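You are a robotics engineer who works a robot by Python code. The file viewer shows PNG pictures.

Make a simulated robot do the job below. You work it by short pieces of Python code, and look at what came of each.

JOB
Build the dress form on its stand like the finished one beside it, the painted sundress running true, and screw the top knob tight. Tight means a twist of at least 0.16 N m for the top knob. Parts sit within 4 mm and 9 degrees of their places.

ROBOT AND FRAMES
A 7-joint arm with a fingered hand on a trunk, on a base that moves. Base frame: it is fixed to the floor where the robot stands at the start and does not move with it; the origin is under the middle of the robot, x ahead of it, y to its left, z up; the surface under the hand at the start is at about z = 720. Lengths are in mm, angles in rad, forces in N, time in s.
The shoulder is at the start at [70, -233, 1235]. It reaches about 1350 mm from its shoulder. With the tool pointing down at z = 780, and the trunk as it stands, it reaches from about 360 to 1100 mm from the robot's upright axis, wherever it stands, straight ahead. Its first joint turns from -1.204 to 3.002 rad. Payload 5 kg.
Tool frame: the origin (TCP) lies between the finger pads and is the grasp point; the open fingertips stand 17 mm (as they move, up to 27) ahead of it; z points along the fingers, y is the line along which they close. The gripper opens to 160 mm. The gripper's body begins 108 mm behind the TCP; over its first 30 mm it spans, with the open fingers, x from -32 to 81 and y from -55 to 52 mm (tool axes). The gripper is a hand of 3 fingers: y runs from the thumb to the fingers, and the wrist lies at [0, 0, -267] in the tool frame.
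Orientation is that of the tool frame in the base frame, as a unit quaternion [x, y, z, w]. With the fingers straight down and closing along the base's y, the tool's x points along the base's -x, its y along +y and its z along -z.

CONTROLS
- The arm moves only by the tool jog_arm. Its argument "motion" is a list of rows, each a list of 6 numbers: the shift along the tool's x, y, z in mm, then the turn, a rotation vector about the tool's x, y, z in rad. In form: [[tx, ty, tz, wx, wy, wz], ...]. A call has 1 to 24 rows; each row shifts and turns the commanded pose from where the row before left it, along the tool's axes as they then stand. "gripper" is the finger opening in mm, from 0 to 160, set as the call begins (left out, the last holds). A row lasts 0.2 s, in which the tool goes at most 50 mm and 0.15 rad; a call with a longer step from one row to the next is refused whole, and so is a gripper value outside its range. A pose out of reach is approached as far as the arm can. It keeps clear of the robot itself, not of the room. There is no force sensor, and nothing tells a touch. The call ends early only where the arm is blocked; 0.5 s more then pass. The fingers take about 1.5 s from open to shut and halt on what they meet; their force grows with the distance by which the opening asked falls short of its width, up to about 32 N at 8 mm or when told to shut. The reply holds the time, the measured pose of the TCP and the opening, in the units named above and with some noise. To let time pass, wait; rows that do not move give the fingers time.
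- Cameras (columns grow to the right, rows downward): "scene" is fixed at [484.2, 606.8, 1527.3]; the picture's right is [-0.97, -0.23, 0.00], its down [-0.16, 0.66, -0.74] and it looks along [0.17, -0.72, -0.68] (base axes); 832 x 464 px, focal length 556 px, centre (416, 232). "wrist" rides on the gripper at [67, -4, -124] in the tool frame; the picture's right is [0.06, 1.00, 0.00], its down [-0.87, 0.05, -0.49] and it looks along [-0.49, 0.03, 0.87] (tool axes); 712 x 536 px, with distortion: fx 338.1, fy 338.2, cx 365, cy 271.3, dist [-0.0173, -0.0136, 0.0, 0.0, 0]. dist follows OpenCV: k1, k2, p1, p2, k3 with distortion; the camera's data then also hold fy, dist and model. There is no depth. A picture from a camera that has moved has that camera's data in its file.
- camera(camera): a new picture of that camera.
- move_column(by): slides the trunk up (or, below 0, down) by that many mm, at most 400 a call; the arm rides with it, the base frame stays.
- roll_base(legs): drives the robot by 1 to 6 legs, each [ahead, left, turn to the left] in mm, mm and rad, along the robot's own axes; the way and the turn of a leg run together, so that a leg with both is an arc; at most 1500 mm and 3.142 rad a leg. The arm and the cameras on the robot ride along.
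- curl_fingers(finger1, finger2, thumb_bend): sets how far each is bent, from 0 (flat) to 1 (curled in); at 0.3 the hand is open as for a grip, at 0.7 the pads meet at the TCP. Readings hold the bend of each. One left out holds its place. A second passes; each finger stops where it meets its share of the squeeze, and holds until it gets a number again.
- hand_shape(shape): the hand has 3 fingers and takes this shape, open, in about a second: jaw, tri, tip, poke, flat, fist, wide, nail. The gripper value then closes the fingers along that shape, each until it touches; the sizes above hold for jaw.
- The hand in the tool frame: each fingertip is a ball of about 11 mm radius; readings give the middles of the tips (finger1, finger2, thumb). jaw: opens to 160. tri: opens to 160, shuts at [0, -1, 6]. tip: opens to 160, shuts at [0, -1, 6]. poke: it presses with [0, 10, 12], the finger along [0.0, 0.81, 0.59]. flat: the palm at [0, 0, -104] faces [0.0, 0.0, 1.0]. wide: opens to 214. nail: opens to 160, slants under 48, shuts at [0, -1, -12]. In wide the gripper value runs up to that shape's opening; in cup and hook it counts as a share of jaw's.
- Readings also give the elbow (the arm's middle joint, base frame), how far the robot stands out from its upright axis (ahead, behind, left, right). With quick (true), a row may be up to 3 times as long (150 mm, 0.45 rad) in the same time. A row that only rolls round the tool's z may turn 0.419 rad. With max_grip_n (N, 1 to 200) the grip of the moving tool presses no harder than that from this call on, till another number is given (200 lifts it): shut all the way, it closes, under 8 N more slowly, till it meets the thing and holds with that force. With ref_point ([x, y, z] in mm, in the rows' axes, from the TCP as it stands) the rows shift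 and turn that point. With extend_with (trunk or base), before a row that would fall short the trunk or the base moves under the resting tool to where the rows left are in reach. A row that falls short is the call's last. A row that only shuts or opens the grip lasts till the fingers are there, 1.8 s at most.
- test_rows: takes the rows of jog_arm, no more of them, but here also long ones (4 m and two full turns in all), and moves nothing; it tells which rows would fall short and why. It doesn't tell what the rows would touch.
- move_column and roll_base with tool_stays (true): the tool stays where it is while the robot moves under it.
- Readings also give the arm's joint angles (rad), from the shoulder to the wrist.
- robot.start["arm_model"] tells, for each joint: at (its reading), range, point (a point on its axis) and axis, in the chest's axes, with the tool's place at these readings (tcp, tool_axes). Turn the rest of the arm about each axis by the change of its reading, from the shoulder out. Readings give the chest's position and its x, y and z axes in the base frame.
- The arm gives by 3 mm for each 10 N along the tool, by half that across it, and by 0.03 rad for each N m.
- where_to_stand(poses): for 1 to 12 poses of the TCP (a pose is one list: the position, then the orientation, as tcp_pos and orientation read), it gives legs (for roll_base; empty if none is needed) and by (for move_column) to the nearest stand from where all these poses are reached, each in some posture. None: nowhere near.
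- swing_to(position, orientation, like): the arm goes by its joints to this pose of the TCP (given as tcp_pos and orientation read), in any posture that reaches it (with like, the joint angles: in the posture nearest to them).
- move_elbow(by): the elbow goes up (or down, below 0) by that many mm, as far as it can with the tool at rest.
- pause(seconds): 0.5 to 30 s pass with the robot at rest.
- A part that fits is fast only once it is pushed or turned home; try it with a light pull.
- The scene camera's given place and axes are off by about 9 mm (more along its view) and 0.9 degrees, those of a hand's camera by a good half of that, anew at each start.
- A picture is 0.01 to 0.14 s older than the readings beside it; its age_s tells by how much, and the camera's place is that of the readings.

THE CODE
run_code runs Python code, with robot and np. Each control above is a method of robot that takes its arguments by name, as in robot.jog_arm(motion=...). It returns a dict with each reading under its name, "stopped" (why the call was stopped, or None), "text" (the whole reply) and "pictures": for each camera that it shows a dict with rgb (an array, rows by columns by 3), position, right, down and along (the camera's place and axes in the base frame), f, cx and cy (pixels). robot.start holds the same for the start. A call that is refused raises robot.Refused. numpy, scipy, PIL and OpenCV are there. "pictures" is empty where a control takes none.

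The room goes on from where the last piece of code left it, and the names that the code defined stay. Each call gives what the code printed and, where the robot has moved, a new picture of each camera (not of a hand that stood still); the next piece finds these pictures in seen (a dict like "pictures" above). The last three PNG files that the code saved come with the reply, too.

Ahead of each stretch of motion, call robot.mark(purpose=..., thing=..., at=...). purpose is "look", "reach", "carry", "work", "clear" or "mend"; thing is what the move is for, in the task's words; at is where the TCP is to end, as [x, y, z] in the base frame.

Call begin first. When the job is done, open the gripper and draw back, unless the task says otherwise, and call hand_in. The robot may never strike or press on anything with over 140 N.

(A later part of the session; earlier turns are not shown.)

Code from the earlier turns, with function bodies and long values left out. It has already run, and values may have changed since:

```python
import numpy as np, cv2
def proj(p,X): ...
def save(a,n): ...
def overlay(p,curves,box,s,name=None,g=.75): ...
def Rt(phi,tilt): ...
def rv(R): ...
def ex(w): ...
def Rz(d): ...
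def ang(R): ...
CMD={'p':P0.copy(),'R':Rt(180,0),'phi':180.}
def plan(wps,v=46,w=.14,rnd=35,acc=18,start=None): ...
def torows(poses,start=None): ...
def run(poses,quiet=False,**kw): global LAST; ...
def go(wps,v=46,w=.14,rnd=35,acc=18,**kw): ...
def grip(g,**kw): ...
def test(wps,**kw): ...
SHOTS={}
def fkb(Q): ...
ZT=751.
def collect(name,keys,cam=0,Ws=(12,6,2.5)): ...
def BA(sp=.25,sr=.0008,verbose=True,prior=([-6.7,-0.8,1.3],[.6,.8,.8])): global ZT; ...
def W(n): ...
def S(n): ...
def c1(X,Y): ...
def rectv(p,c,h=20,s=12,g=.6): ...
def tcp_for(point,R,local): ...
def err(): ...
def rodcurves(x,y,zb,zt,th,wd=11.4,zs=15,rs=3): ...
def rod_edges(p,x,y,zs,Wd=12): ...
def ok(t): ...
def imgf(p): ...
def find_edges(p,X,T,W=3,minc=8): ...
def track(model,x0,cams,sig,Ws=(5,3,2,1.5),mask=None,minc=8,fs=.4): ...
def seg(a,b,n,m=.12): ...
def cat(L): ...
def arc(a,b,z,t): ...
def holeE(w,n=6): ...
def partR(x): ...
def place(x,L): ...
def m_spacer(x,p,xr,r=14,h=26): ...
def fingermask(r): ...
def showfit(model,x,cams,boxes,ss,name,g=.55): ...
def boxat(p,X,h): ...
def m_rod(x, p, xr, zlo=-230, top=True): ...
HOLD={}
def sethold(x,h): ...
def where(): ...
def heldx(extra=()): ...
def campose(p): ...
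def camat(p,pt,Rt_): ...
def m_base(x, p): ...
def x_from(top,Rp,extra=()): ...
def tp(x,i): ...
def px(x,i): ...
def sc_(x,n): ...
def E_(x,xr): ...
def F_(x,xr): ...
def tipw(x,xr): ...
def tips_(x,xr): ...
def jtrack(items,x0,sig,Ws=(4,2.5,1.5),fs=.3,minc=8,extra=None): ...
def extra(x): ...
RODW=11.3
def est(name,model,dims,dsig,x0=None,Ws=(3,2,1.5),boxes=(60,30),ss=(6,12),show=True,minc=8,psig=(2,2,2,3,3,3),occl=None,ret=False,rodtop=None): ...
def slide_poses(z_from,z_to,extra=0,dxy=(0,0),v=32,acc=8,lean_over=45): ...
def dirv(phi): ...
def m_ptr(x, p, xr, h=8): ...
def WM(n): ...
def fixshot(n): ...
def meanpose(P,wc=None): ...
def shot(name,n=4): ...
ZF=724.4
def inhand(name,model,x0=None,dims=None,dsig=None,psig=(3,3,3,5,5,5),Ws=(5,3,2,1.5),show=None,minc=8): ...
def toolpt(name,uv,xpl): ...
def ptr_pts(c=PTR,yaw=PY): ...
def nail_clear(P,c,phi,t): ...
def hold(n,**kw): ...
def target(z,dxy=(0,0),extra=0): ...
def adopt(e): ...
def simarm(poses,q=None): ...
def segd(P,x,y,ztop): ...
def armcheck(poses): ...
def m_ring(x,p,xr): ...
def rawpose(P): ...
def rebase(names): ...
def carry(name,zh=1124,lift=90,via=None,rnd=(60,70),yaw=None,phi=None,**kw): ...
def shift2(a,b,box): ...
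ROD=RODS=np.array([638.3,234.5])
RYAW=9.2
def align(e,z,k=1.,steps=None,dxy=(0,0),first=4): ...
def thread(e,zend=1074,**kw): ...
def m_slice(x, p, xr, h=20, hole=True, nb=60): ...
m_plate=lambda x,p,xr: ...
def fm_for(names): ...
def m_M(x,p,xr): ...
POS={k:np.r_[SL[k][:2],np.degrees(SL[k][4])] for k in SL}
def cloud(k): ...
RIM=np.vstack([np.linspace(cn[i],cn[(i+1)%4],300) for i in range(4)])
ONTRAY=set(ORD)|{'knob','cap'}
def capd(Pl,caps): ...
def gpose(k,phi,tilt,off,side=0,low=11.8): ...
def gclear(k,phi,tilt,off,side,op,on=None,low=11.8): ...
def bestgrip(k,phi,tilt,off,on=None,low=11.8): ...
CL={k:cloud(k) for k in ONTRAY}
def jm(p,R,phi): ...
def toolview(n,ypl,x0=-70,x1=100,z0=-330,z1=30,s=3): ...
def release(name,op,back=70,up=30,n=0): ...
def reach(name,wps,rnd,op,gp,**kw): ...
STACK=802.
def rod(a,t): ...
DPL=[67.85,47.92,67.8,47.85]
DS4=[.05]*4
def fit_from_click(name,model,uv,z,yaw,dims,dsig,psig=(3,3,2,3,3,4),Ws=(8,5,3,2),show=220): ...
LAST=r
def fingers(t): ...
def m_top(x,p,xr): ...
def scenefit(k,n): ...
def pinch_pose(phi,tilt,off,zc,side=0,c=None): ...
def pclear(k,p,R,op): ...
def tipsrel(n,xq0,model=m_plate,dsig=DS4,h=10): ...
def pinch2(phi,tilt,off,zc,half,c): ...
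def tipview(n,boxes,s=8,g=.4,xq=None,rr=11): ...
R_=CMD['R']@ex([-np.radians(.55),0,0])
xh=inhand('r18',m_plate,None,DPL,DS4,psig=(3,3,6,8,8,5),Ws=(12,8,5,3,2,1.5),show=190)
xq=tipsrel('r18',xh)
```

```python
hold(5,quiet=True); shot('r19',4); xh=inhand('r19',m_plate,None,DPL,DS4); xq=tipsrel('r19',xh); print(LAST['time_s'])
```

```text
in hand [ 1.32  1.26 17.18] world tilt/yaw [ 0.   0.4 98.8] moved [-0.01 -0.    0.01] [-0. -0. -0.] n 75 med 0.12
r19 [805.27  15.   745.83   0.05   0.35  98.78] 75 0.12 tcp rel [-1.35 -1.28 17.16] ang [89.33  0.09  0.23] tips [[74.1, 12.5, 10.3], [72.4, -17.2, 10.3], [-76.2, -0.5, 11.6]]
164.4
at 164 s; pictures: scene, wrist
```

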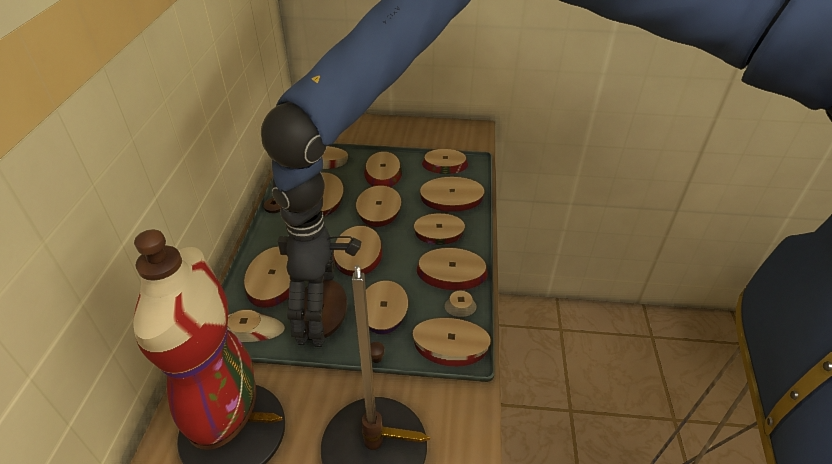

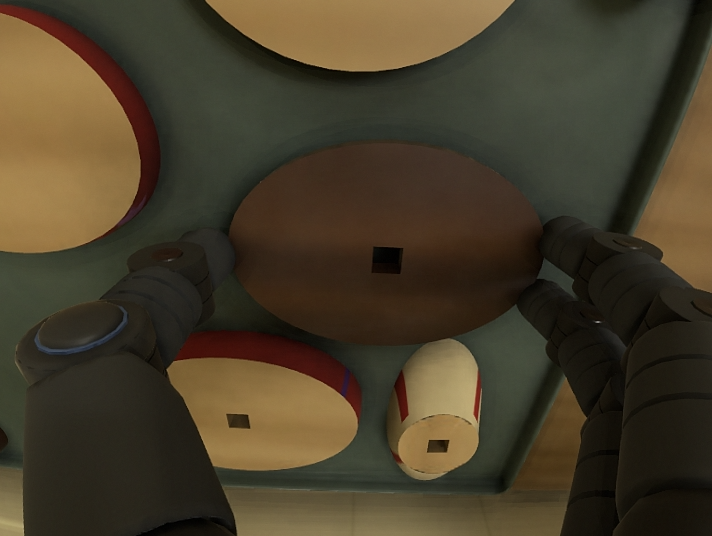

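```python
ONTRAY.discard('P')
Rw=Rz(60)@HOLD['R'].T; pe=np.r_[POS['I'][:2],ZT]-Rw@HOLD['loc']; ph=ang(Rw)[0]
g2R=Rt(150,23.5); g2=np.r_[POS['I'][:2],ZT+5]-g2R@np.array([0,0,5.9])
def hclear(p,R,op,on=None):
    caps=fingers(op/2+10.3); res={}
    for j in (on or ONTRAY)|{'rim'}:
        C=RIM if j=='rim' else CL[j]
        if np.linalg.norm(C[::10,:2]-p[:2],axis=1).min()>170: continue
        res[j]=round(float(capd((C-p)@R,caps).min()),1)
    return dict(sorted(res.items(),key=lambda a:a[1])[:3])
print(hclear(pe,Rw,130),hclear(pe,Rw,144),hclear(g2,g2R,144),hclear(g2,g2R,128))
wps=[(CMD['p']+[0,0,38],CMD['R'],CMD['phi']),(pe+[0,0,26],Rw,ph),(pe+[0,0,3.5],Rw,ph)]
ps=plan(wps,rnd=(22,18),acc=10,v=36); t=test(wps,rnd=(22,18),acc=10,v=36)
print([ (round(float((p_+R2@HOLD['loc'])[2]-ZF)),list(hclear(p_,R2,130).items())[0]) for p_,R2,_ in ps])
```

```text
{'I': 13.7, 'D': 22.5, 'knob': 25.2} {'D': 16.0, 'I': 20.1, 'knob': 25.2} {'knob': 11.9, 'D': 15.4, 'I': 19.0} {'I': 11.0, 'knob': 11.5, 'D': 23.2}
9 every row is in reach
fingertips at the last pose, as now bent (base frame): [[721.0, 48.0, 759.0], [746.0, 32.0, 759.0], [657.0, -88.0, 761.0]]
[(21, ('H', 26.5)), (40, ('H', 34.6)), (49, ('H', 33.4)), (48, ('H', 32.1)), (47, ('I', 28.9)), (47, ('I', 27.3)), (46, ('I', 30.0)), (33, ('I', 22.1)), (24, ('I', 15.6))]
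at 164 s; pictures: scene, wrist
```

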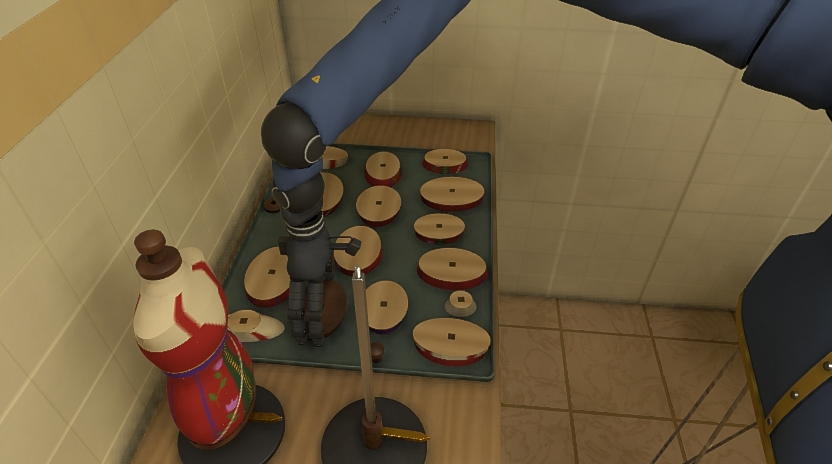

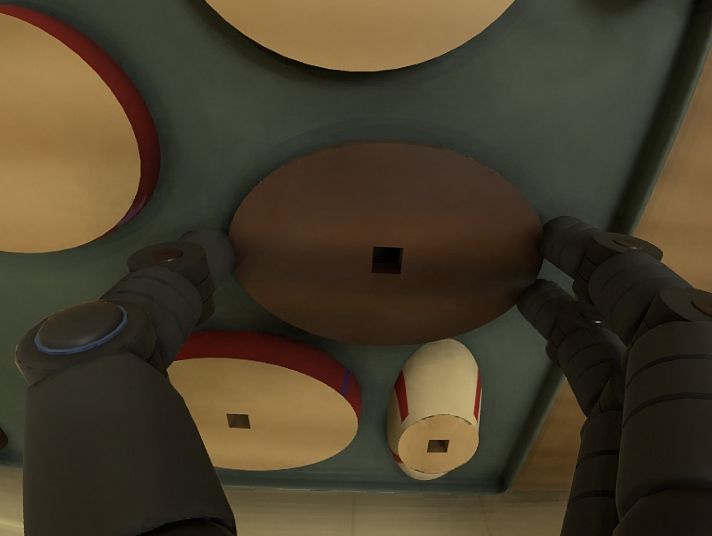

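```python
robot.mark(purpose='mend',thing='bottom plate',at=pe.tolist())
ps=plan([(CMD['p']+[0,0,38],CMD['R'],CMD['phi']),(pe+[0,0,26],Rw,ph),(pe+[0,0,8],Rw,ph)],rnd=(22,12),acc=12,v=34)
ps+=[(pe+[0,0,z],Rw,ph) for z in (3,0,-1.2)]
run(ps); shot('r20',4); xh=inhand('r20',m_plate,None,DPL,DS4); print(xh)
```

```text
t 167.1 tcp [696.9 -23.6 762.5] ang [149.51   0.17  -0.19] | err [ 1.2 -1.   2.1] [-0.4   0.15  0.17] w 129.2 stop None
   tips [[14.7, 75.3, 7.1], [-15.1, 73.9, 7.2], [-0.1, -74.9, 5.3]] q [1.74, 0.649, -2.061, 1.932, -1.168, -0.016, 1.78] elbow [534.5, -377.2, 1296.8] out [767.0, 280.0, 280.0, 645.0]
   in hand [ 1.37  1.14 17.2 ] world tilt/yaw [-0.1  0.  60.2] moved [ 0.05 -0.12  0.02] [-0.2  0.   0. ] n 60 med 0.14
[695.801 -21.639 754.257  -0.117   0.017  60.158  67.842  47.917  67.8    47.85 ]
at 167 s; pictures: scene, wrist
```

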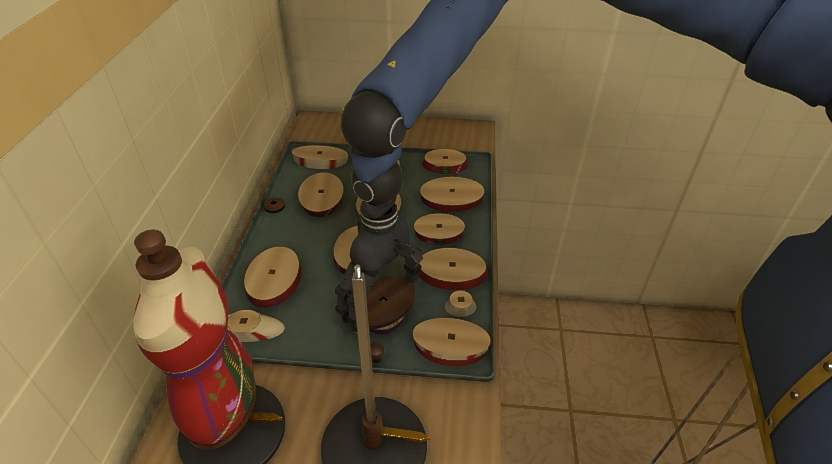

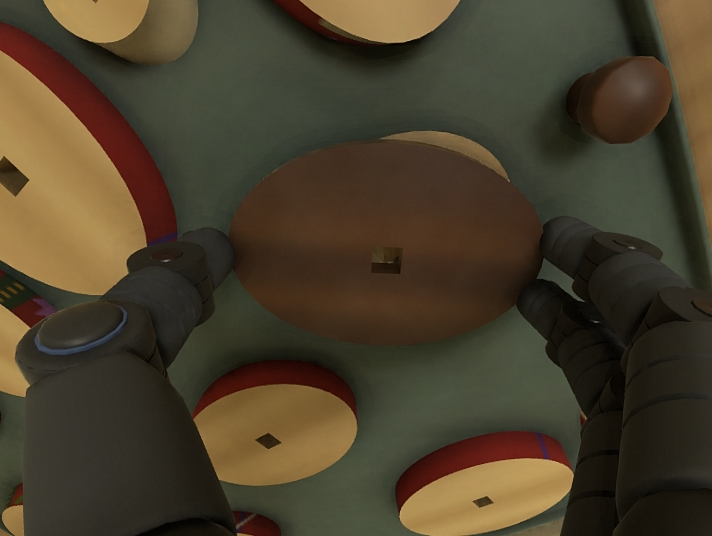

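```python
ep=meanpose(SHOTS['r20'][0])[0]-CMD['p']; print(ep)
g2R=Rt(xh[5]+90,23.5)@ex([-np.radians(.3),0,0]); g2=np.r_[xh[:2],xh[2]-5]-g2R@np.array([0,-.5,5.9])-ep*.8
ps=plan([(g2,g2R,xh[5]+90)],acc=14)
run([(CMD['p'],CMD['R'],CMD['phi'])]*2+ps,gripper=144); shot('r21',4); xq=tipsrel('r21',xh)
```

```text
[ 0.684 -0.703  1.021]
t 169.9 tcp [693.  -22.6 754.4] ang [150.05  23.54  -0.03] | err [-0.4 -3.1  0.5] [-0.29  0.12 -0.23] w 143.9 stop None
   tips [[15.4, 82.1, 6.7], [-14.4, 81.9, 6.3], [0.5, -84.4, 4.7]] q [1.745, 0.522, -2.155, 2.103, -1.267, -0.478, 2.087] elbow [565.5, -314.5, 1304.5] out [766.0, 280.0, 280.0, 585.0]
r21 [695.24 -21.28 754.31  -0.05   0.09  60.17] 99 0.1 tcp rel [-0.6   1.58 10.14] ang [90.02 23.68  0.14] tips [[81.5, 13.0, -2.0], [81.3, -14.1, 10.4], [-85.0, 0.1, 5.4]]
at 170 s; pictures: scene, wrist
```

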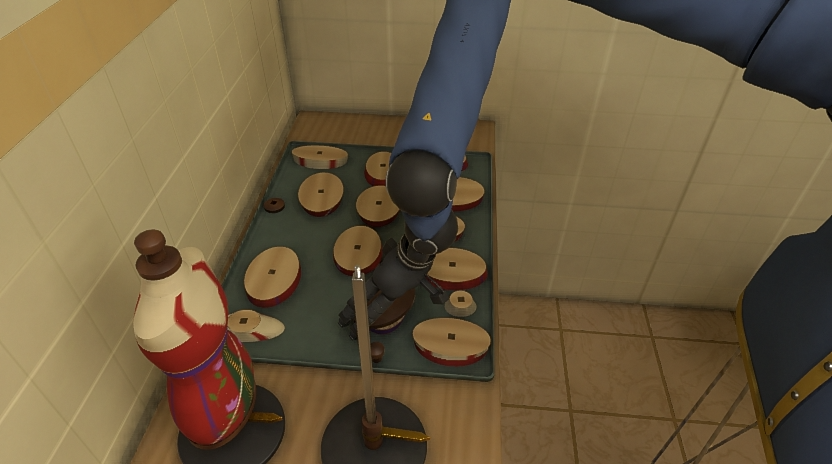

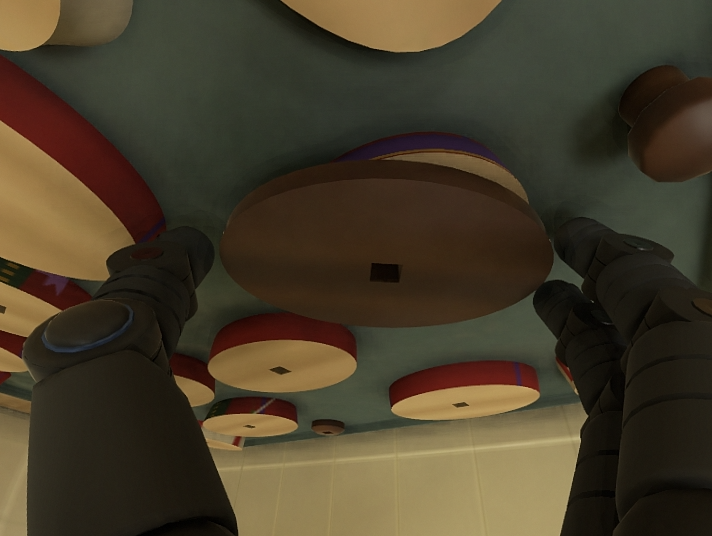

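```python
run([(CMD['p']+[0,0,.8],CMD['R'],CMD['phi'])],gripper=120,max_grip_n=16,quiet=True); hold(5); shot('r22',4); xq=tipsrel('r22',xq)
xh=inhand('r22',m_plate,xq,dsig=DS4)
robot.mark(purpose='carry',thing='bottom plate',at=target(STACK)[0].tolist())
go([(CMD['p']+[0,0,16],CMD['R'],CMD['phi'])],v=8,acc=4); shot('r23',4)
xh=inhand('r23',m_plate,None,DPL,DS4,psig=(3,3,6,8,8,5),Ws=(8,5,3,2,1.5),show=190); print(xh); xq=tipsrel('r23',xh)
```

```text
t 172.1 tcp [693.4 -20.5 755.5] ang [150.16  23.54  -0.06] | err [-0.  -1.   0.8] [-0.31  0.13 -0.12] w 131.1 stop None
   tips [[14.7, 75.2, 7.8], [-15.2, 74.8, 6.3], [-0.1, -74.7, 6.2]] q [1.747, 0.52, -2.154, 2.101, -1.271, -0.476, 2.091] elbow [568.3, -312.7, 1303.9] out [762.0, 280.0, 280.0, 584.0]
r22 [695.58 -19.62 754.65   0.39   0.37  60.28] 91 0.11 tcp rel [-1.23  1.53 10.69] ang [89.89 24.1  -0.06] tips [[74.0, 11.6, -2.5], [73.5, -15.1, 11.1], [-75.9, -0.9, 5.1]]
   in hand [ 2.97  1.24 10.38] world tilt/yaw [ 0.4  0.4 60.3] moved [ 1.6   0.1  -6.82] [-0.  24.   0.6] n 91 med 0.11
t 173.0 tcp [694.7 -21.5 771.6] ang [150.16  23.54  -0.06] | err [ 1.3 -2.   0.9] [-0.31  0.13 -0.12] w 131.1 stop None
   tips [[14.7, 75.2, 7.8], [-15.2, 74.8, 6.3], [-0.1, -74.7, 6.2]] q [1.778, 0.524, -2.154, 2.119, -1.276, -0.45, 2.096] elbow [563.9, -317.6, 1317.2] out [762.0, 280.0, 280.0, 586.0]
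   in hand [ 3.11  1.23 10.34] world tilt/yaw [ 0.9  1.4 60.2] moved [ 0.14 -0.01 -0.04] [0.1 1.1 0.1] n 90 med 0.1
[696.293 -20.284 770.153   0.912   1.368  60.204  67.85   47.907  67.796  47.865]
r23 [696.3  -20.29 770.15   0.91   1.36  60.21] 90 0.09 tcp rel [-1.23  1.59 10.68] ang [89.97 25.18 -0.03] tips [[74.0, 11.5, -2.7], [73.6, -14.9, 11.4], [-75.9, -1.1, 5.2]]
at 173 s; pictures: scene, wrist, a.png
```

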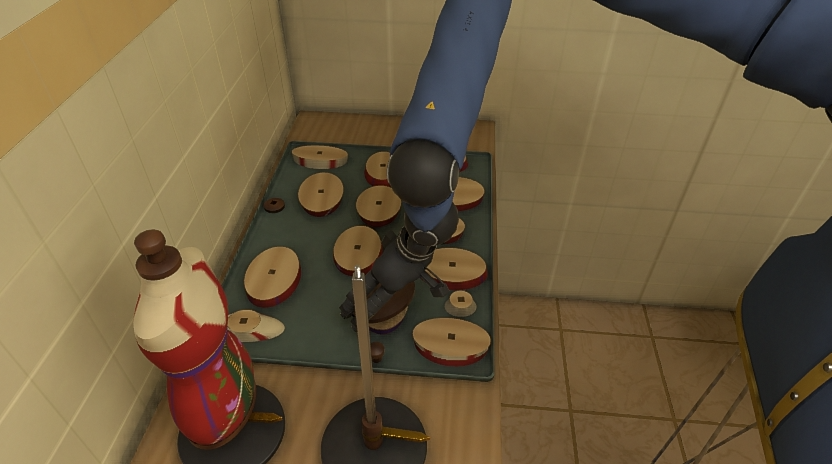

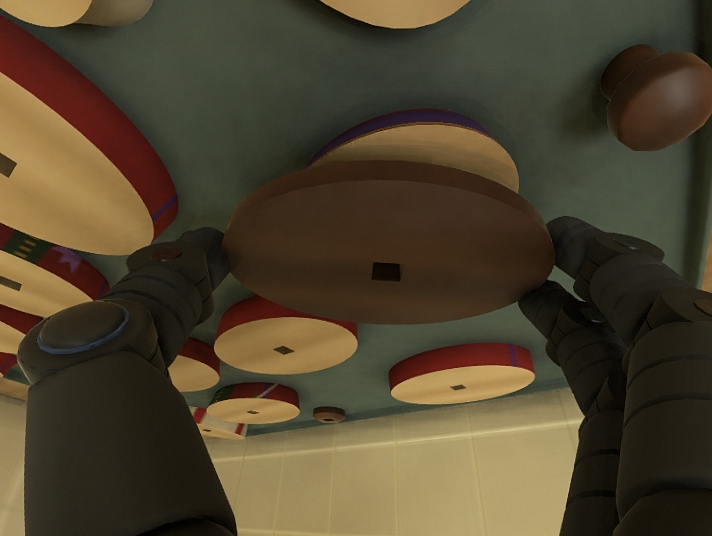

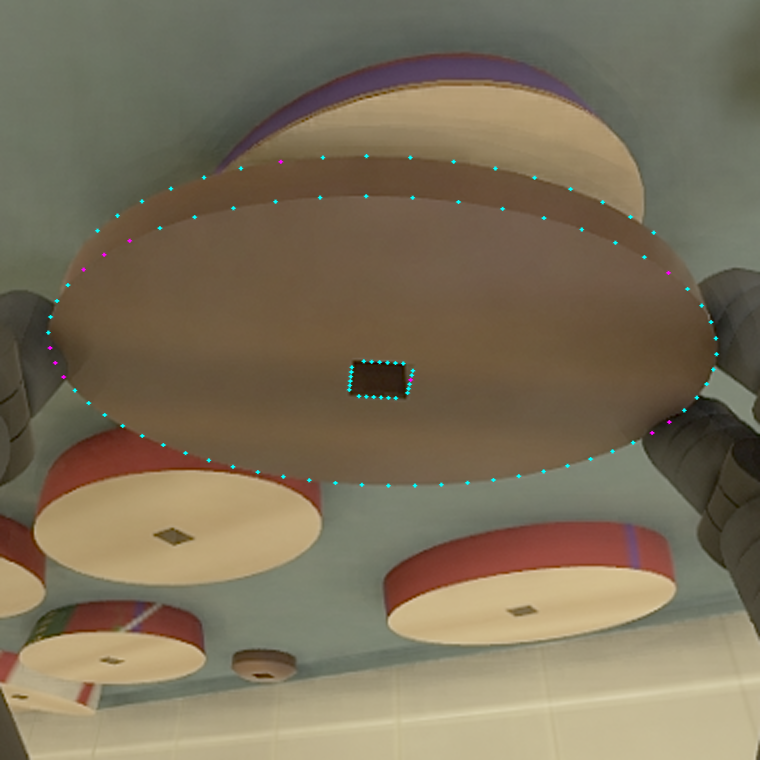

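```python
RODP=np.vstack([np.c_[np.tile(ROD,(160,1)),np.linspace(790,1100,160),np.full(160,8.)],np.c_[np.tile(ROD,(7,1)),np.linspace(1102,1114,7),np.full(7,3.)]])
def tipcaps():
    T=np.array(LAST['fingertips']); c=[]
    for i in range(2): c+=fingers(abs(T[i,1]))[2*i:2*i+2]
    return c+fingers(abs(T[2,1])-1)[4:]
def rodclear(ps,held=True,op=None):
    """least gap of fingers, palm and held part to the bare rod along a path"""
    caps=tipcaps() if op is None else fingers(op/2+10.3); best=[(999,0),(999,0),(999,0)]; P=[(CMD['p'],CMD['R'])]+[(a[0],a[1]) for a in ps]; Q=[]
    for (p0,R0),(p1,R1) in zip(P[:-1],P[1:]):
        for f in (.25,.5,.75,1): Q.append((p0+(p1-p0)*f,R0@ex(rv(R0.T@R1)*f)))
    for i,(p_,R_) in enumerate(Q):
        X=(RODP[:,:3]-p_)@R_; rr=RODP[:,3]
        d=[min(capd(X[rr>5],caps).min()-8,capd(X[rr<5],caps).min()-3)]
        q=np.maximum(np.maximum([-35,-105,-167]-X,X-[81,102,-25]),0); q2=np.maximum(np.maximum([-35,-57,-167]-X,X-[81,57,-104]),0)
        arm=np.maximum(np.maximum([-30,42,-110]-np.c_[X[:,0],abs(X[:,1]),X[:,2]],np.c_[X[:,0],abs(X[:,1]),X[:,2]]-[30,102,-20]),0)
        d.append(min((np.linalg.norm(q2,axis=1)-rr*.75).min(),(np.linalg.norm(arm,axis=1)-rr).min()))
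        if held:
            Y=(X-HOLD['loc'])@HOLD['R']; a,b=HOLD['ab']; e=np.hypot(Y[:,0]/a,Y[:,1]/b); dr=np.maximum(0,np.hypot(Y[:,0],Y[:,1])*(1-1/np.maximum(e,1e-6))-rr); dz=np.maximum(np.maximum(-Y[:,2],Y[:,2]-HOLD['h']),0)
            d.append(np.hypot(dr,dz).min())
        for j,v in enumerate(d):
            if v<best[j][0]: best[j]=(round(float(v),1),round(i/4,1))
    return best
def carry(name,zh=1124,lift=90,via=None,rnd=(60,70),yaw=None,phi=None,zvia=22,dvia=135,dry=False,**kw):
    if yaw is not None: HOLD['yaw']=yaw
    hv,Rh=target(zh); ph=CMD['phi']+((ang(Rh)[0]-CMD['phi']+180)%360-180) if phi is None else phi+((ang(Rh)[0]-phi+180)%360-180)
    d=CMD['p'][:2]-hv[:2]; d/=np.linalg.norm(d); f=.82
    ph2=CMD['phi']+(ph-CMD['phi'])*f; R2=Rz(ph2-ph)@Rh
    wps=[(CMD['p']+[0,0,lift],CMD['R'],CMD['phi'])]+(via or [])+[(hv+np.r_[d*dvia,zvia],R2,ph2),(hv+np.r_[d*22,zvia*.62],Rh,ph),(hv,Rh,ph)]
    rn=list(rnd[:1])+[80]*len(via or [])+list(rnd[1:])+[14]
    ps=plan(wps,rnd=rn,acc=12,**kw); armcheck(ps); t=test(wps,rnd=rn,acc=12,**kw); rc=rodclear(ps); print('   gaps to rod (fingers, hand, part)',rc)
    if dry or not ok(t) or min(r[0] for r in rc)<7: print('NOT RUN'); return None
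    robot.mark(purpose='carry',thing=name,at=target(STACK)[0].tolist())
    return run(ps)
carry('bottom plate',lift=60,zvia=30,dry=True)
hv,Rh=target(802); print(rodclear([(hv+[0,0,.1],Rh,189)][:0]+[(hv,Rh,189)],held=False))
```

```text
wrist/forearm axis to rod [186. 186.] to finished form 327 joint margin 0.1 last q [ 2.23  0.32 -1.74  2.19 -1.31  0.1   1.72]
15 every row is in reach
fingertips at the last pose, as now bent (base frame): [[615.0, 307.0, 1120.0], [642.0, 311.0, 1133.0], [652.0, 161.0, 1129.0]]
   gaps to rod (fingers, hand, part) [(18.3, 11.5), (39.5, 10.0), (10.0, 14.8)]
NOT RUN
[(-7.3, 0.5), (-8.0, 0.5), (999, 0)]
at 173 s; pictures: scene, wrist
```

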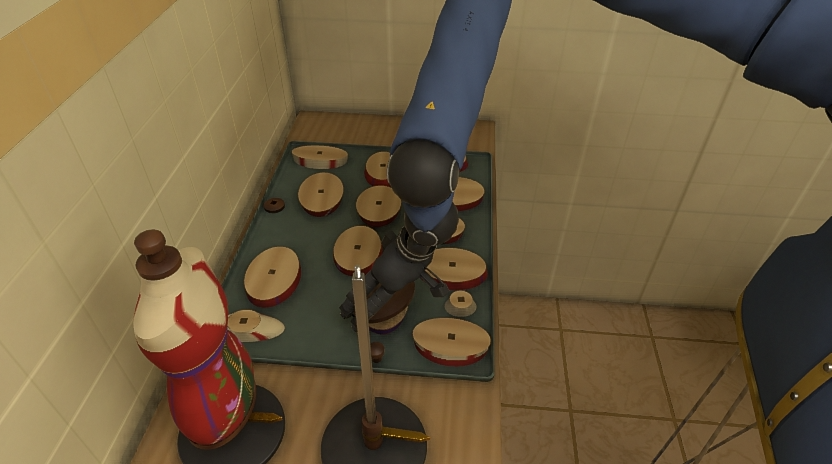

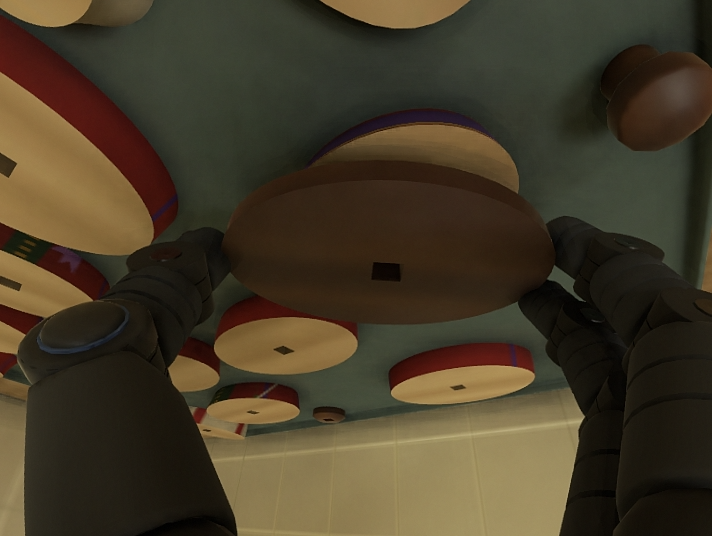

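```python
carry('bottom plate',lift=60,zvia=30); shot('s1',4)
xh=inhand('s1',m_plate,None,DPL,DS4); e=est('s1',m_plate,DPL,DS4,boxes=(190,50),ss=(2,7))
```

```text
wrist/forearm axis to rod [186. 186.] to finished form 327 joint margin 0.1 last q [ 2.23  0.32 -1.74  2.19 -1.31  0.1   1.72]
15 every row is in reach
fingertips at the last pose, as now bent (base frame): [[615.0, 307.0, 1120.0], [642.0, 311.0, 1133.0], [652.0, 161.0, 1129.0]]
   gaps to rod (fingers, hand, part) [(18.3, 11.5), (39.5, 10.0), (10.0, 14.8)]
t 177.2 tcp [ 638.2  236.1 1133.1] ang [188.99  25.24  -0.25] | err [ 1.3  3.1 -1.6] [-0.21 -0.09 -0.18] w 130.5 stop None
   tips [[14.7, 75.2, 7.8], [-15.2, 74.8, 6.3], [-0.1, -74.7, 6.2]] q [2.318, 0.284, -1.843, 2.183, -1.197, 0.119, 1.744] elbow [480.6, -186.8, 1599.0] out [669.0, 280.0, 280.0, 448.0]
   in hand [ 2.94  1.39 10.15] world tilt/yaw [ 0.2 -0.8 99.2] moved [-0.18  0.15 -0.18] [-0.2 -0.8 -0. ] n 88 med 0.1
   seen: under-rod [1.37 3.93] z 1123.1 tilt [ 0.25 -0.91] yaw 99.1 dims [67.85 47.92 67.81 47.86] sd [0.14 0.15 0.22 0.1  0.14 0.21] [(88, 0.09), (43, 0.21), (63, 0.5)]
   true-cmd [ 1.26  3.75 -1.14] in hand moved [-0.01  0.03  0.02] [ 0.1 -0.   0.1]
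at 177 s; pictures: scene, wrist, a.png
```

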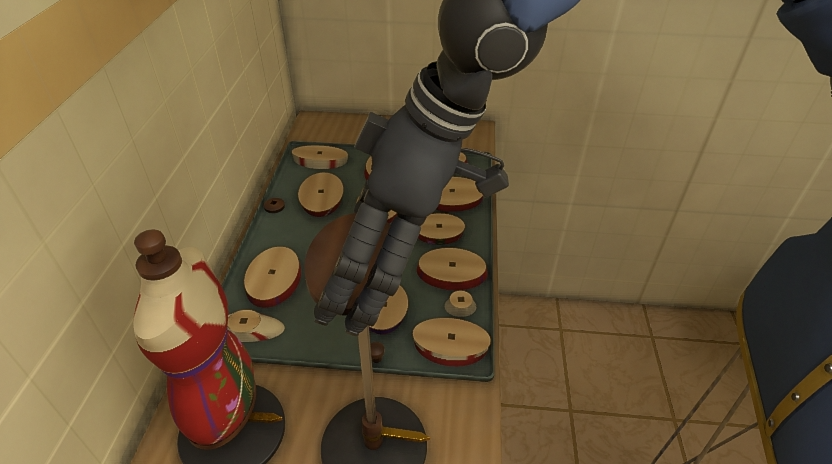

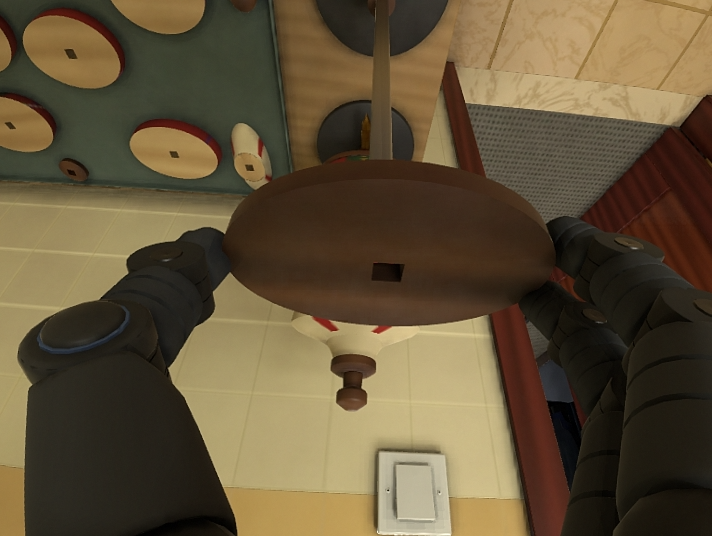

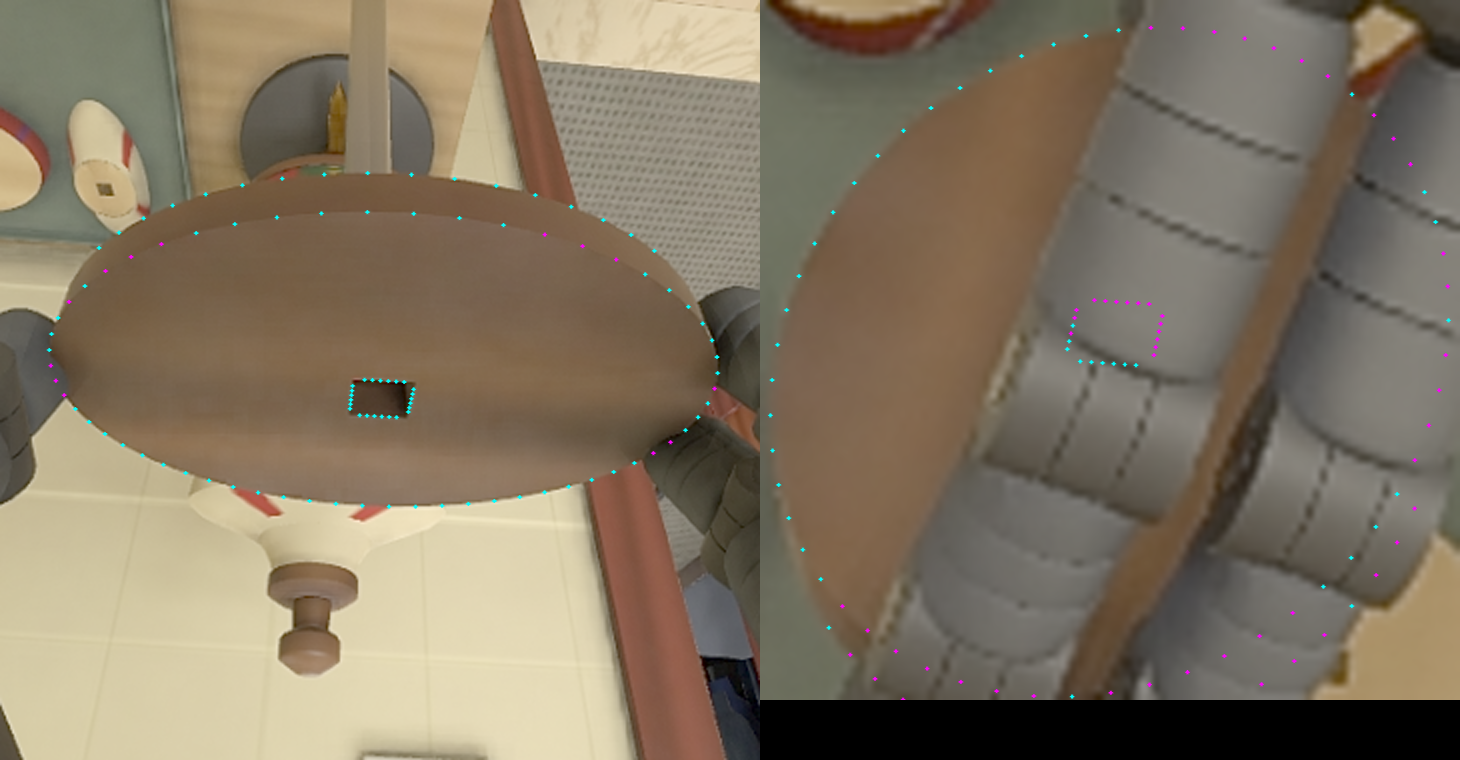

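```python
run(align(e,1104,first=2)); shot('s2',4); e=est('s2',m_plate,DPL,DS4,boxes=(190,50),ss=(2,7))
w=camat(SHOTS['s2'][0],e['p'],e['R']); v=np.r_[ROD,1090,0,0,RYAW,RODW]
overlay(w,[x_[None] for x_ in m_rod(v,w,v,-280)[0]],(300,0,470,330),3,'b.png',.55)
```

```text
t 178.6 tcp [ 636.   230.7 1114.4] ang [189.54  24.19  -0.4 ] | err [ 0.3  1.6 -1.2] [-0.28  0.01  0.23] w 130.5 stop None
   tips [[14.7, 75.2, 7.8], [-15.2, 74.8, 6.3], [-0.1, -74.7, 6.2]] q [2.3, 0.291, -1.864, 2.197, -1.178, 0.105, 1.737] elbow [483.8, -188.9, 1593.8] out [668.0, 280.0, 280.0, 452.0]
   seen: under-rod [-0.49 -1.93] z 1104.4 tilt [0.03 0.18] yaw 99.6 dims [67.85 47.91 67.8  47.86] sd [0.13 0.14 0.2  0.09 0.13 0.2 ] [(91, 0.11), (45, 0.1), (60, 0.22)]
   true-cmd [ 0.76  1.83 -0.69] in hand moved [-0.04 -0.02  0.09] [-0.1 -0.1 -0.1]
at 179 s; pictures: scene, wrist, a.png, b.png
```

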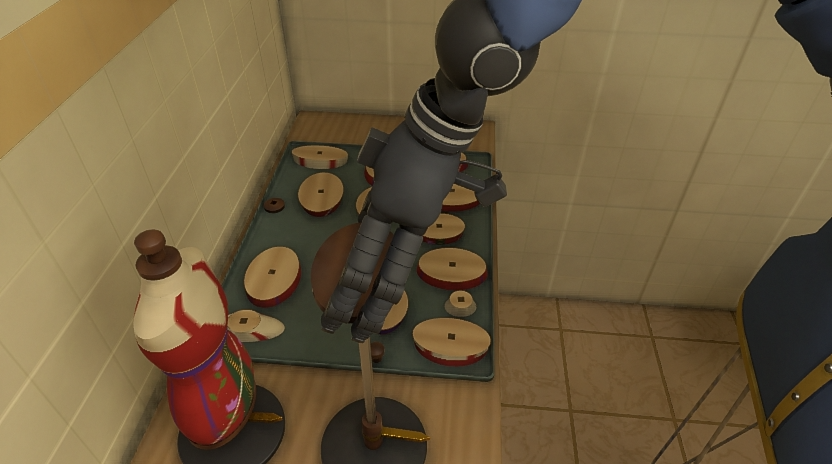

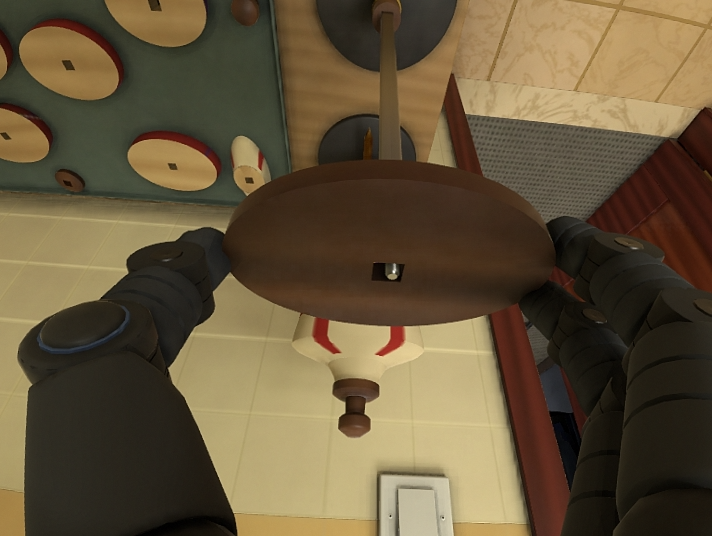

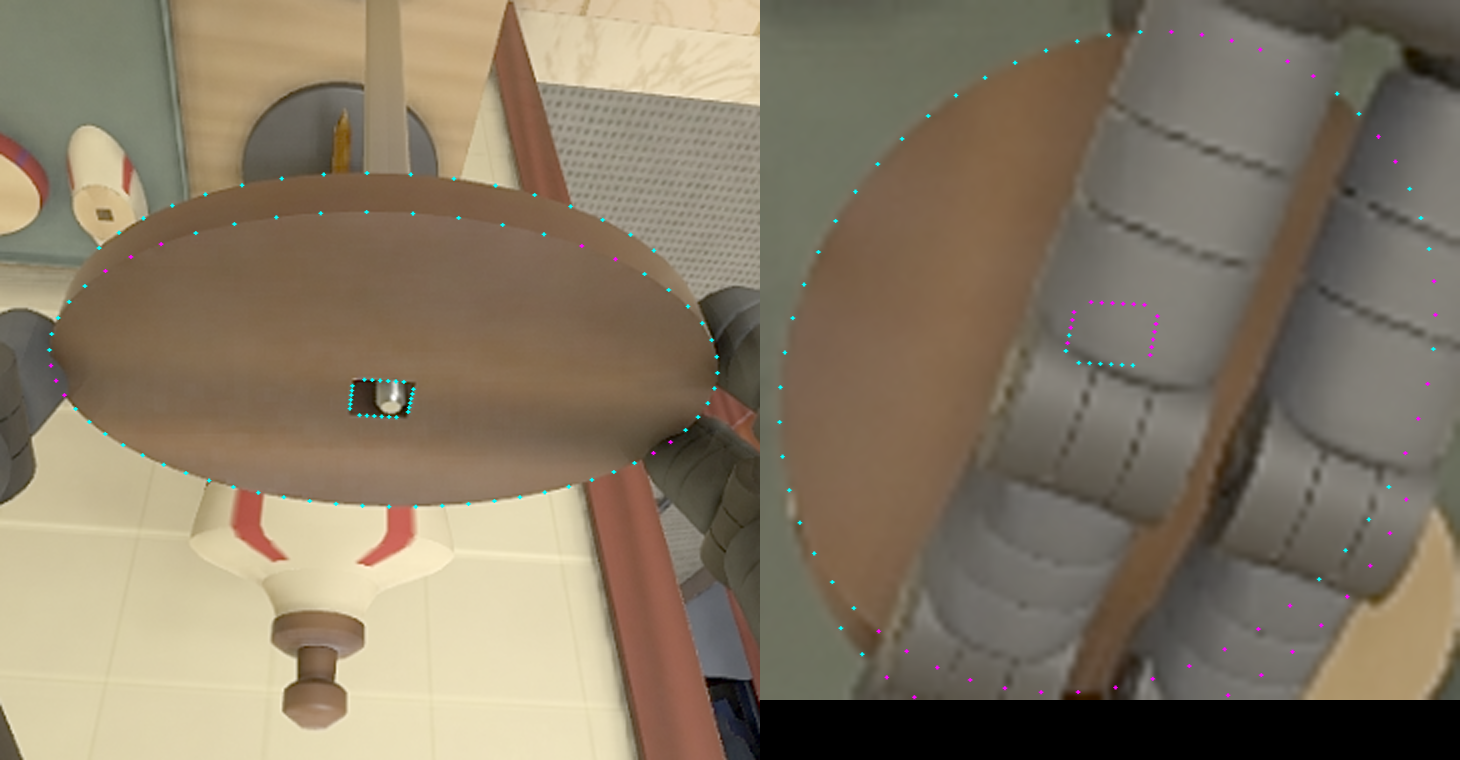

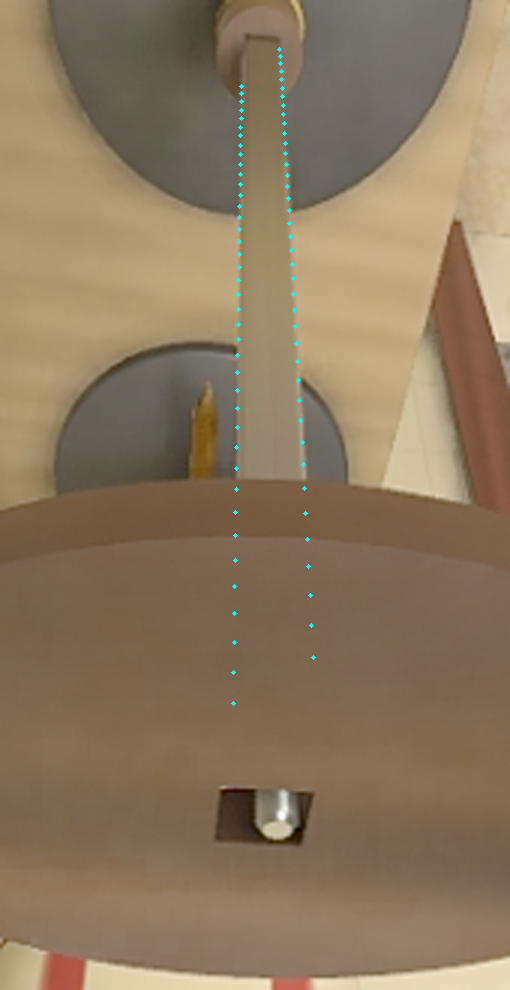

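```python
print(proj(w,np.array([[*ROD,1115.]])), (278/3+300-.5,829/3-.5))
z0=e['b'][2]; run(align(e,0,steps=[z0-.5,z0-1.2,z0-2],k=.9),quiet=True); shot('s3',4); e=est('s3',m_plate,DPL,DS4,boxes=(50,50),ss=(7,7))
```

```text
[[391.144 274.602]] (392.1666666666667, 275.8333333333333)
   seen: under-rod [-0.36 -0.62] z 1102.4 tilt [0.12 0.21] yaw 99.1 dims [67.85 47.91 67.8  47.85] sd [0.13 0.13 0.22 0.09 0.13 0.2 ] [(90, 0.12), (45, 0.16), (59, 0.2)]
   true-cmd [ 0.4   1.   -0.67] in hand moved [ 0.03  0.   -0.07] [0. 0. 0.]
at 180 s; pictures: scene, wrist, a.png
```

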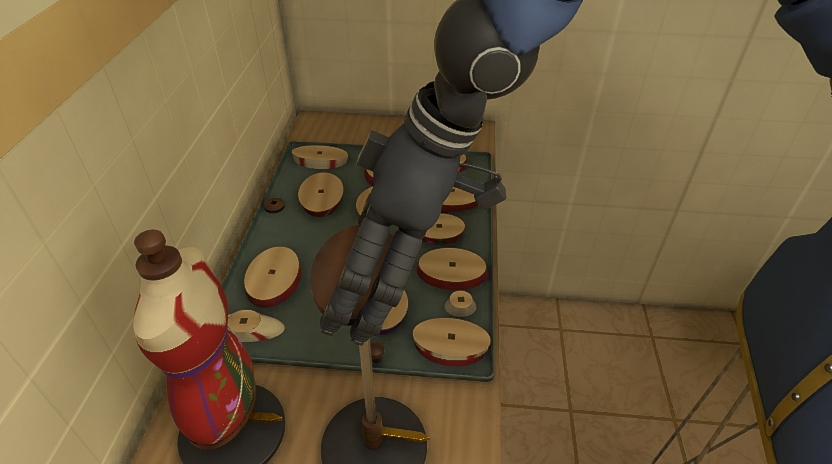

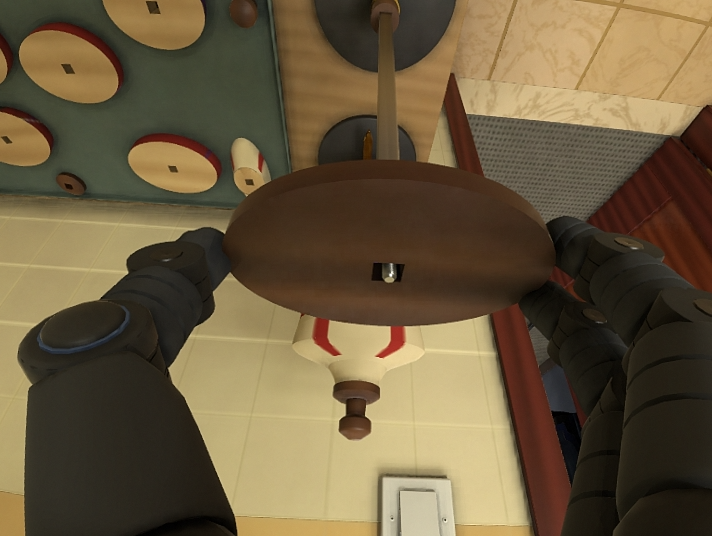

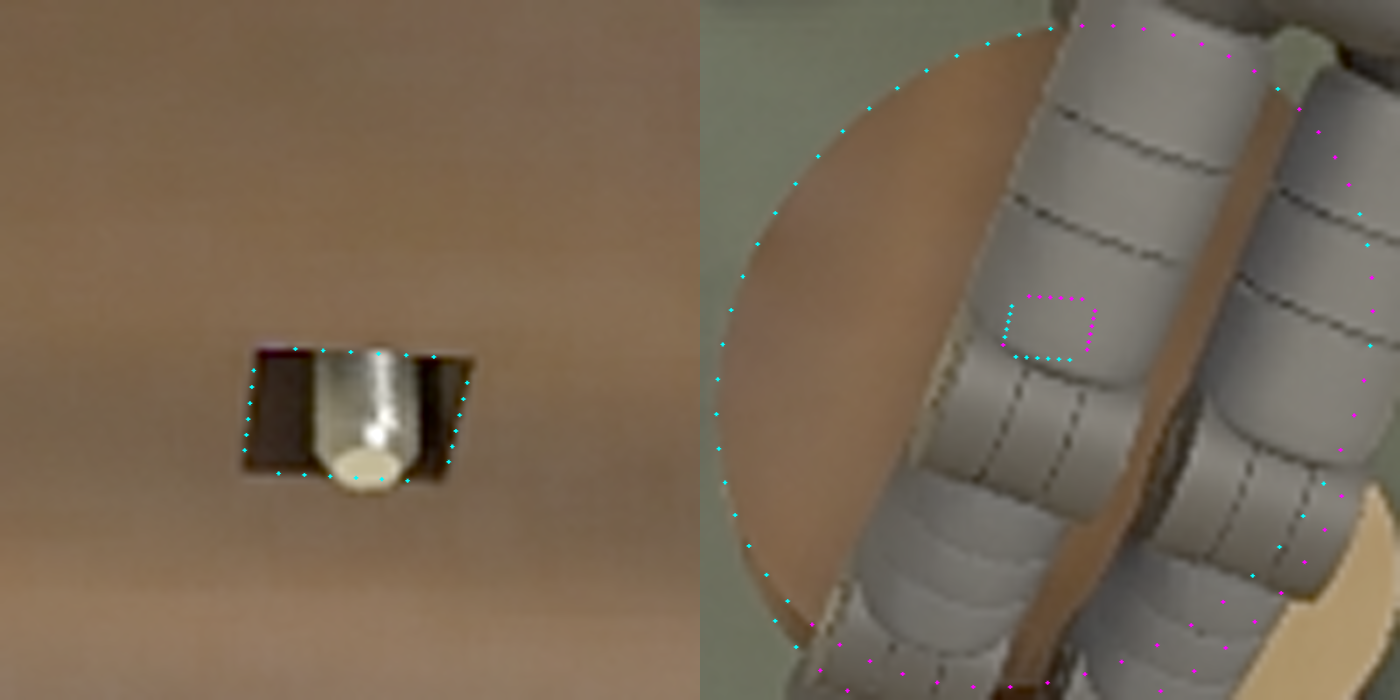

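```python
thread(e,k=.6); shot('s4',4); e=est('s4',m_plate,DPL,DS4,boxes=(100,50),ss=(4,7))
adopt(e); ps=slide_poses(e['b'][2],STACK+1); armcheck(ps); print(len(ps),rodclear(ps,held=False)); print(robot.test_rows(motion=torows(ps))['text'])
```

```text
t 181.4 tcp [ 637.   233.2 1083.4] ang [188.88  24.03  -0.72] | err [ 0.3  0.9 -1.5] [-0.49  0.41 -0.2 ] w 130.5 stop None
   tips [[14.7, 75.2, 7.8], [-15.2, 74.8, 6.3], [-0.1, -74.7, 6.2]] q [2.26, 0.269, -1.883, 2.204, -1.18, 0.052, 1.763] elbow [505.8, -180.2, 1576.1] out [668.0, 280.0, 280.0, 442.0]
   seen: under-rod [ 0.18 -0.02] z 1074.3 tilt [-0.2   0.08] yaw 99.6 dims [67.86 47.91 67.8  47.86] sd [0.15 0.16 0.25 0.11 0.14 0.24] [(81, 0.1), (34, 0.11), (57, 0.25)]
   true-cmd [ 0.36  0.84 -0.03] in hand moved [-0.02 -0.19  0.09] [-0.4 -0.1 -0.4]
   wrist/forearm axis to rod [113. 119.] to finished form 309 joint margin 0.28 last q [ 1.89  0.15 -2.14  2.17 -1.06 -0.43  1.79]
13 [(56.0, 12.8), (7.2, 12.8), (999, 0)]
every row is in reach
fingertips at the last pose, as now bent (base frame): [[614.0, 304.0, 799.0], [641.0, 308.0, 812.0], [651.0, 158.0, 808.0]]
at 186 s; pictures: scene, wrist, a.png
```

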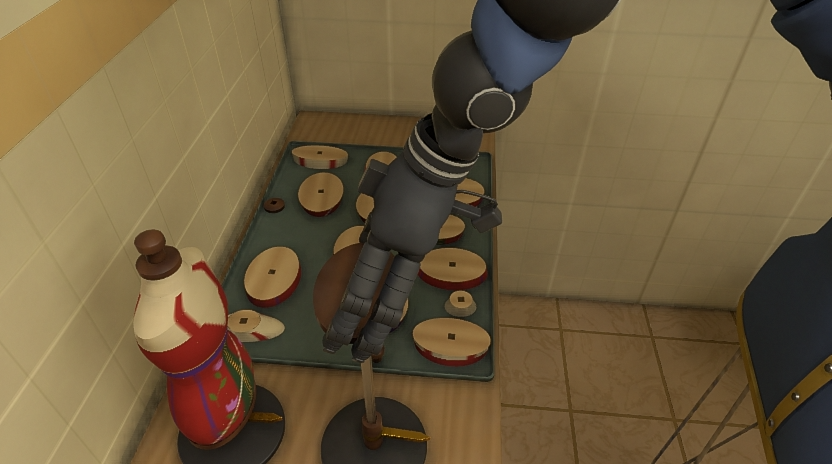

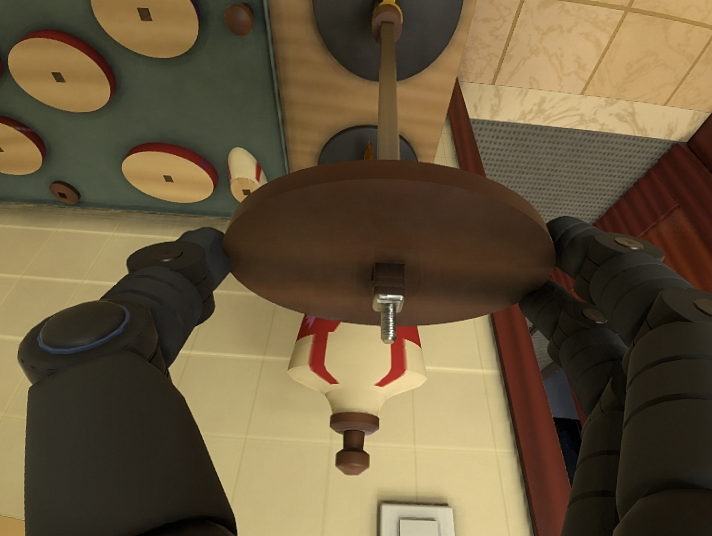

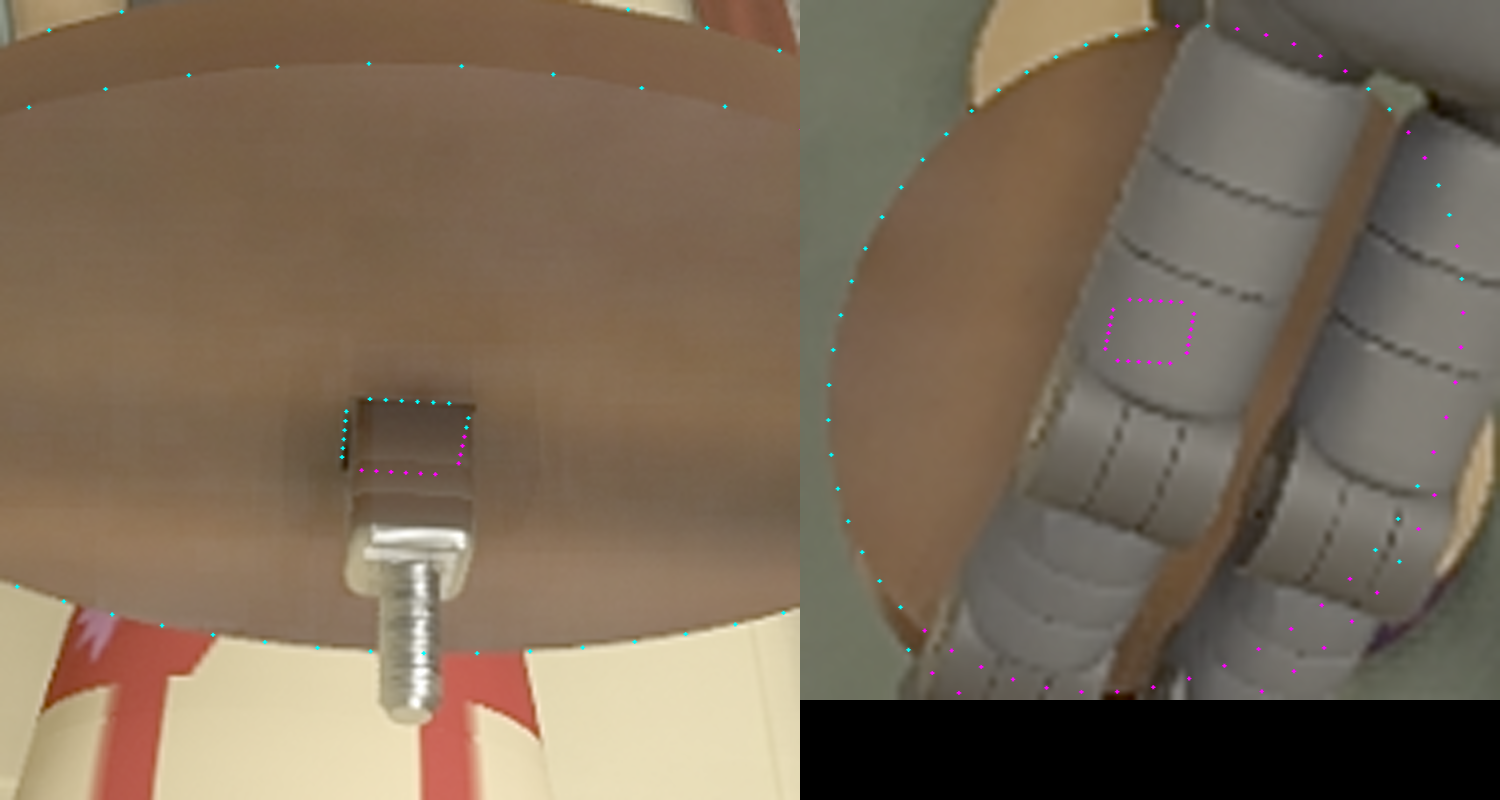

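```python
run(ps); shot('s5',4); e=est('s5',m_plate,DPL,DS4,boxes=(190,50),ss=(2,7))
```

```text
t 192.5 tcp [637.  232.7 812.1] ang [189.04  24.51  -0.56] | err [ 0.3  0.4 -1.5] [-0.25 -0.04 -0.04] w 130.8 stop None
   tips [[14.5, 76.4, 7.2], [-15.2, 74.8, 6.3], [0.7, -73.7, 5.0]] q [1.894, 0.143, -2.14, 2.168, -1.073, -0.429, 1.794] elbow [608.7, -112.3, 1392.4] out [700.0, 280.0, 280.0, 381.0]
   seen: under-rod [0.24 0.16] z 803.0 tilt [ 0.36 -1.95] yaw 97.8 dims [67.86 47.91 67.8  47.86] sd [0.18 0.29 0.47 0.16 0.15 0.25] [(73, 0.11), (42, 0.19)]
   true-cmd [ 1.72  0.56 -0.04] in hand moved [ 1.19  0.62 -0.51] [ 0.7 -1.7  1.7]
at 193 s; pictures: scene, wrist, a.png
```

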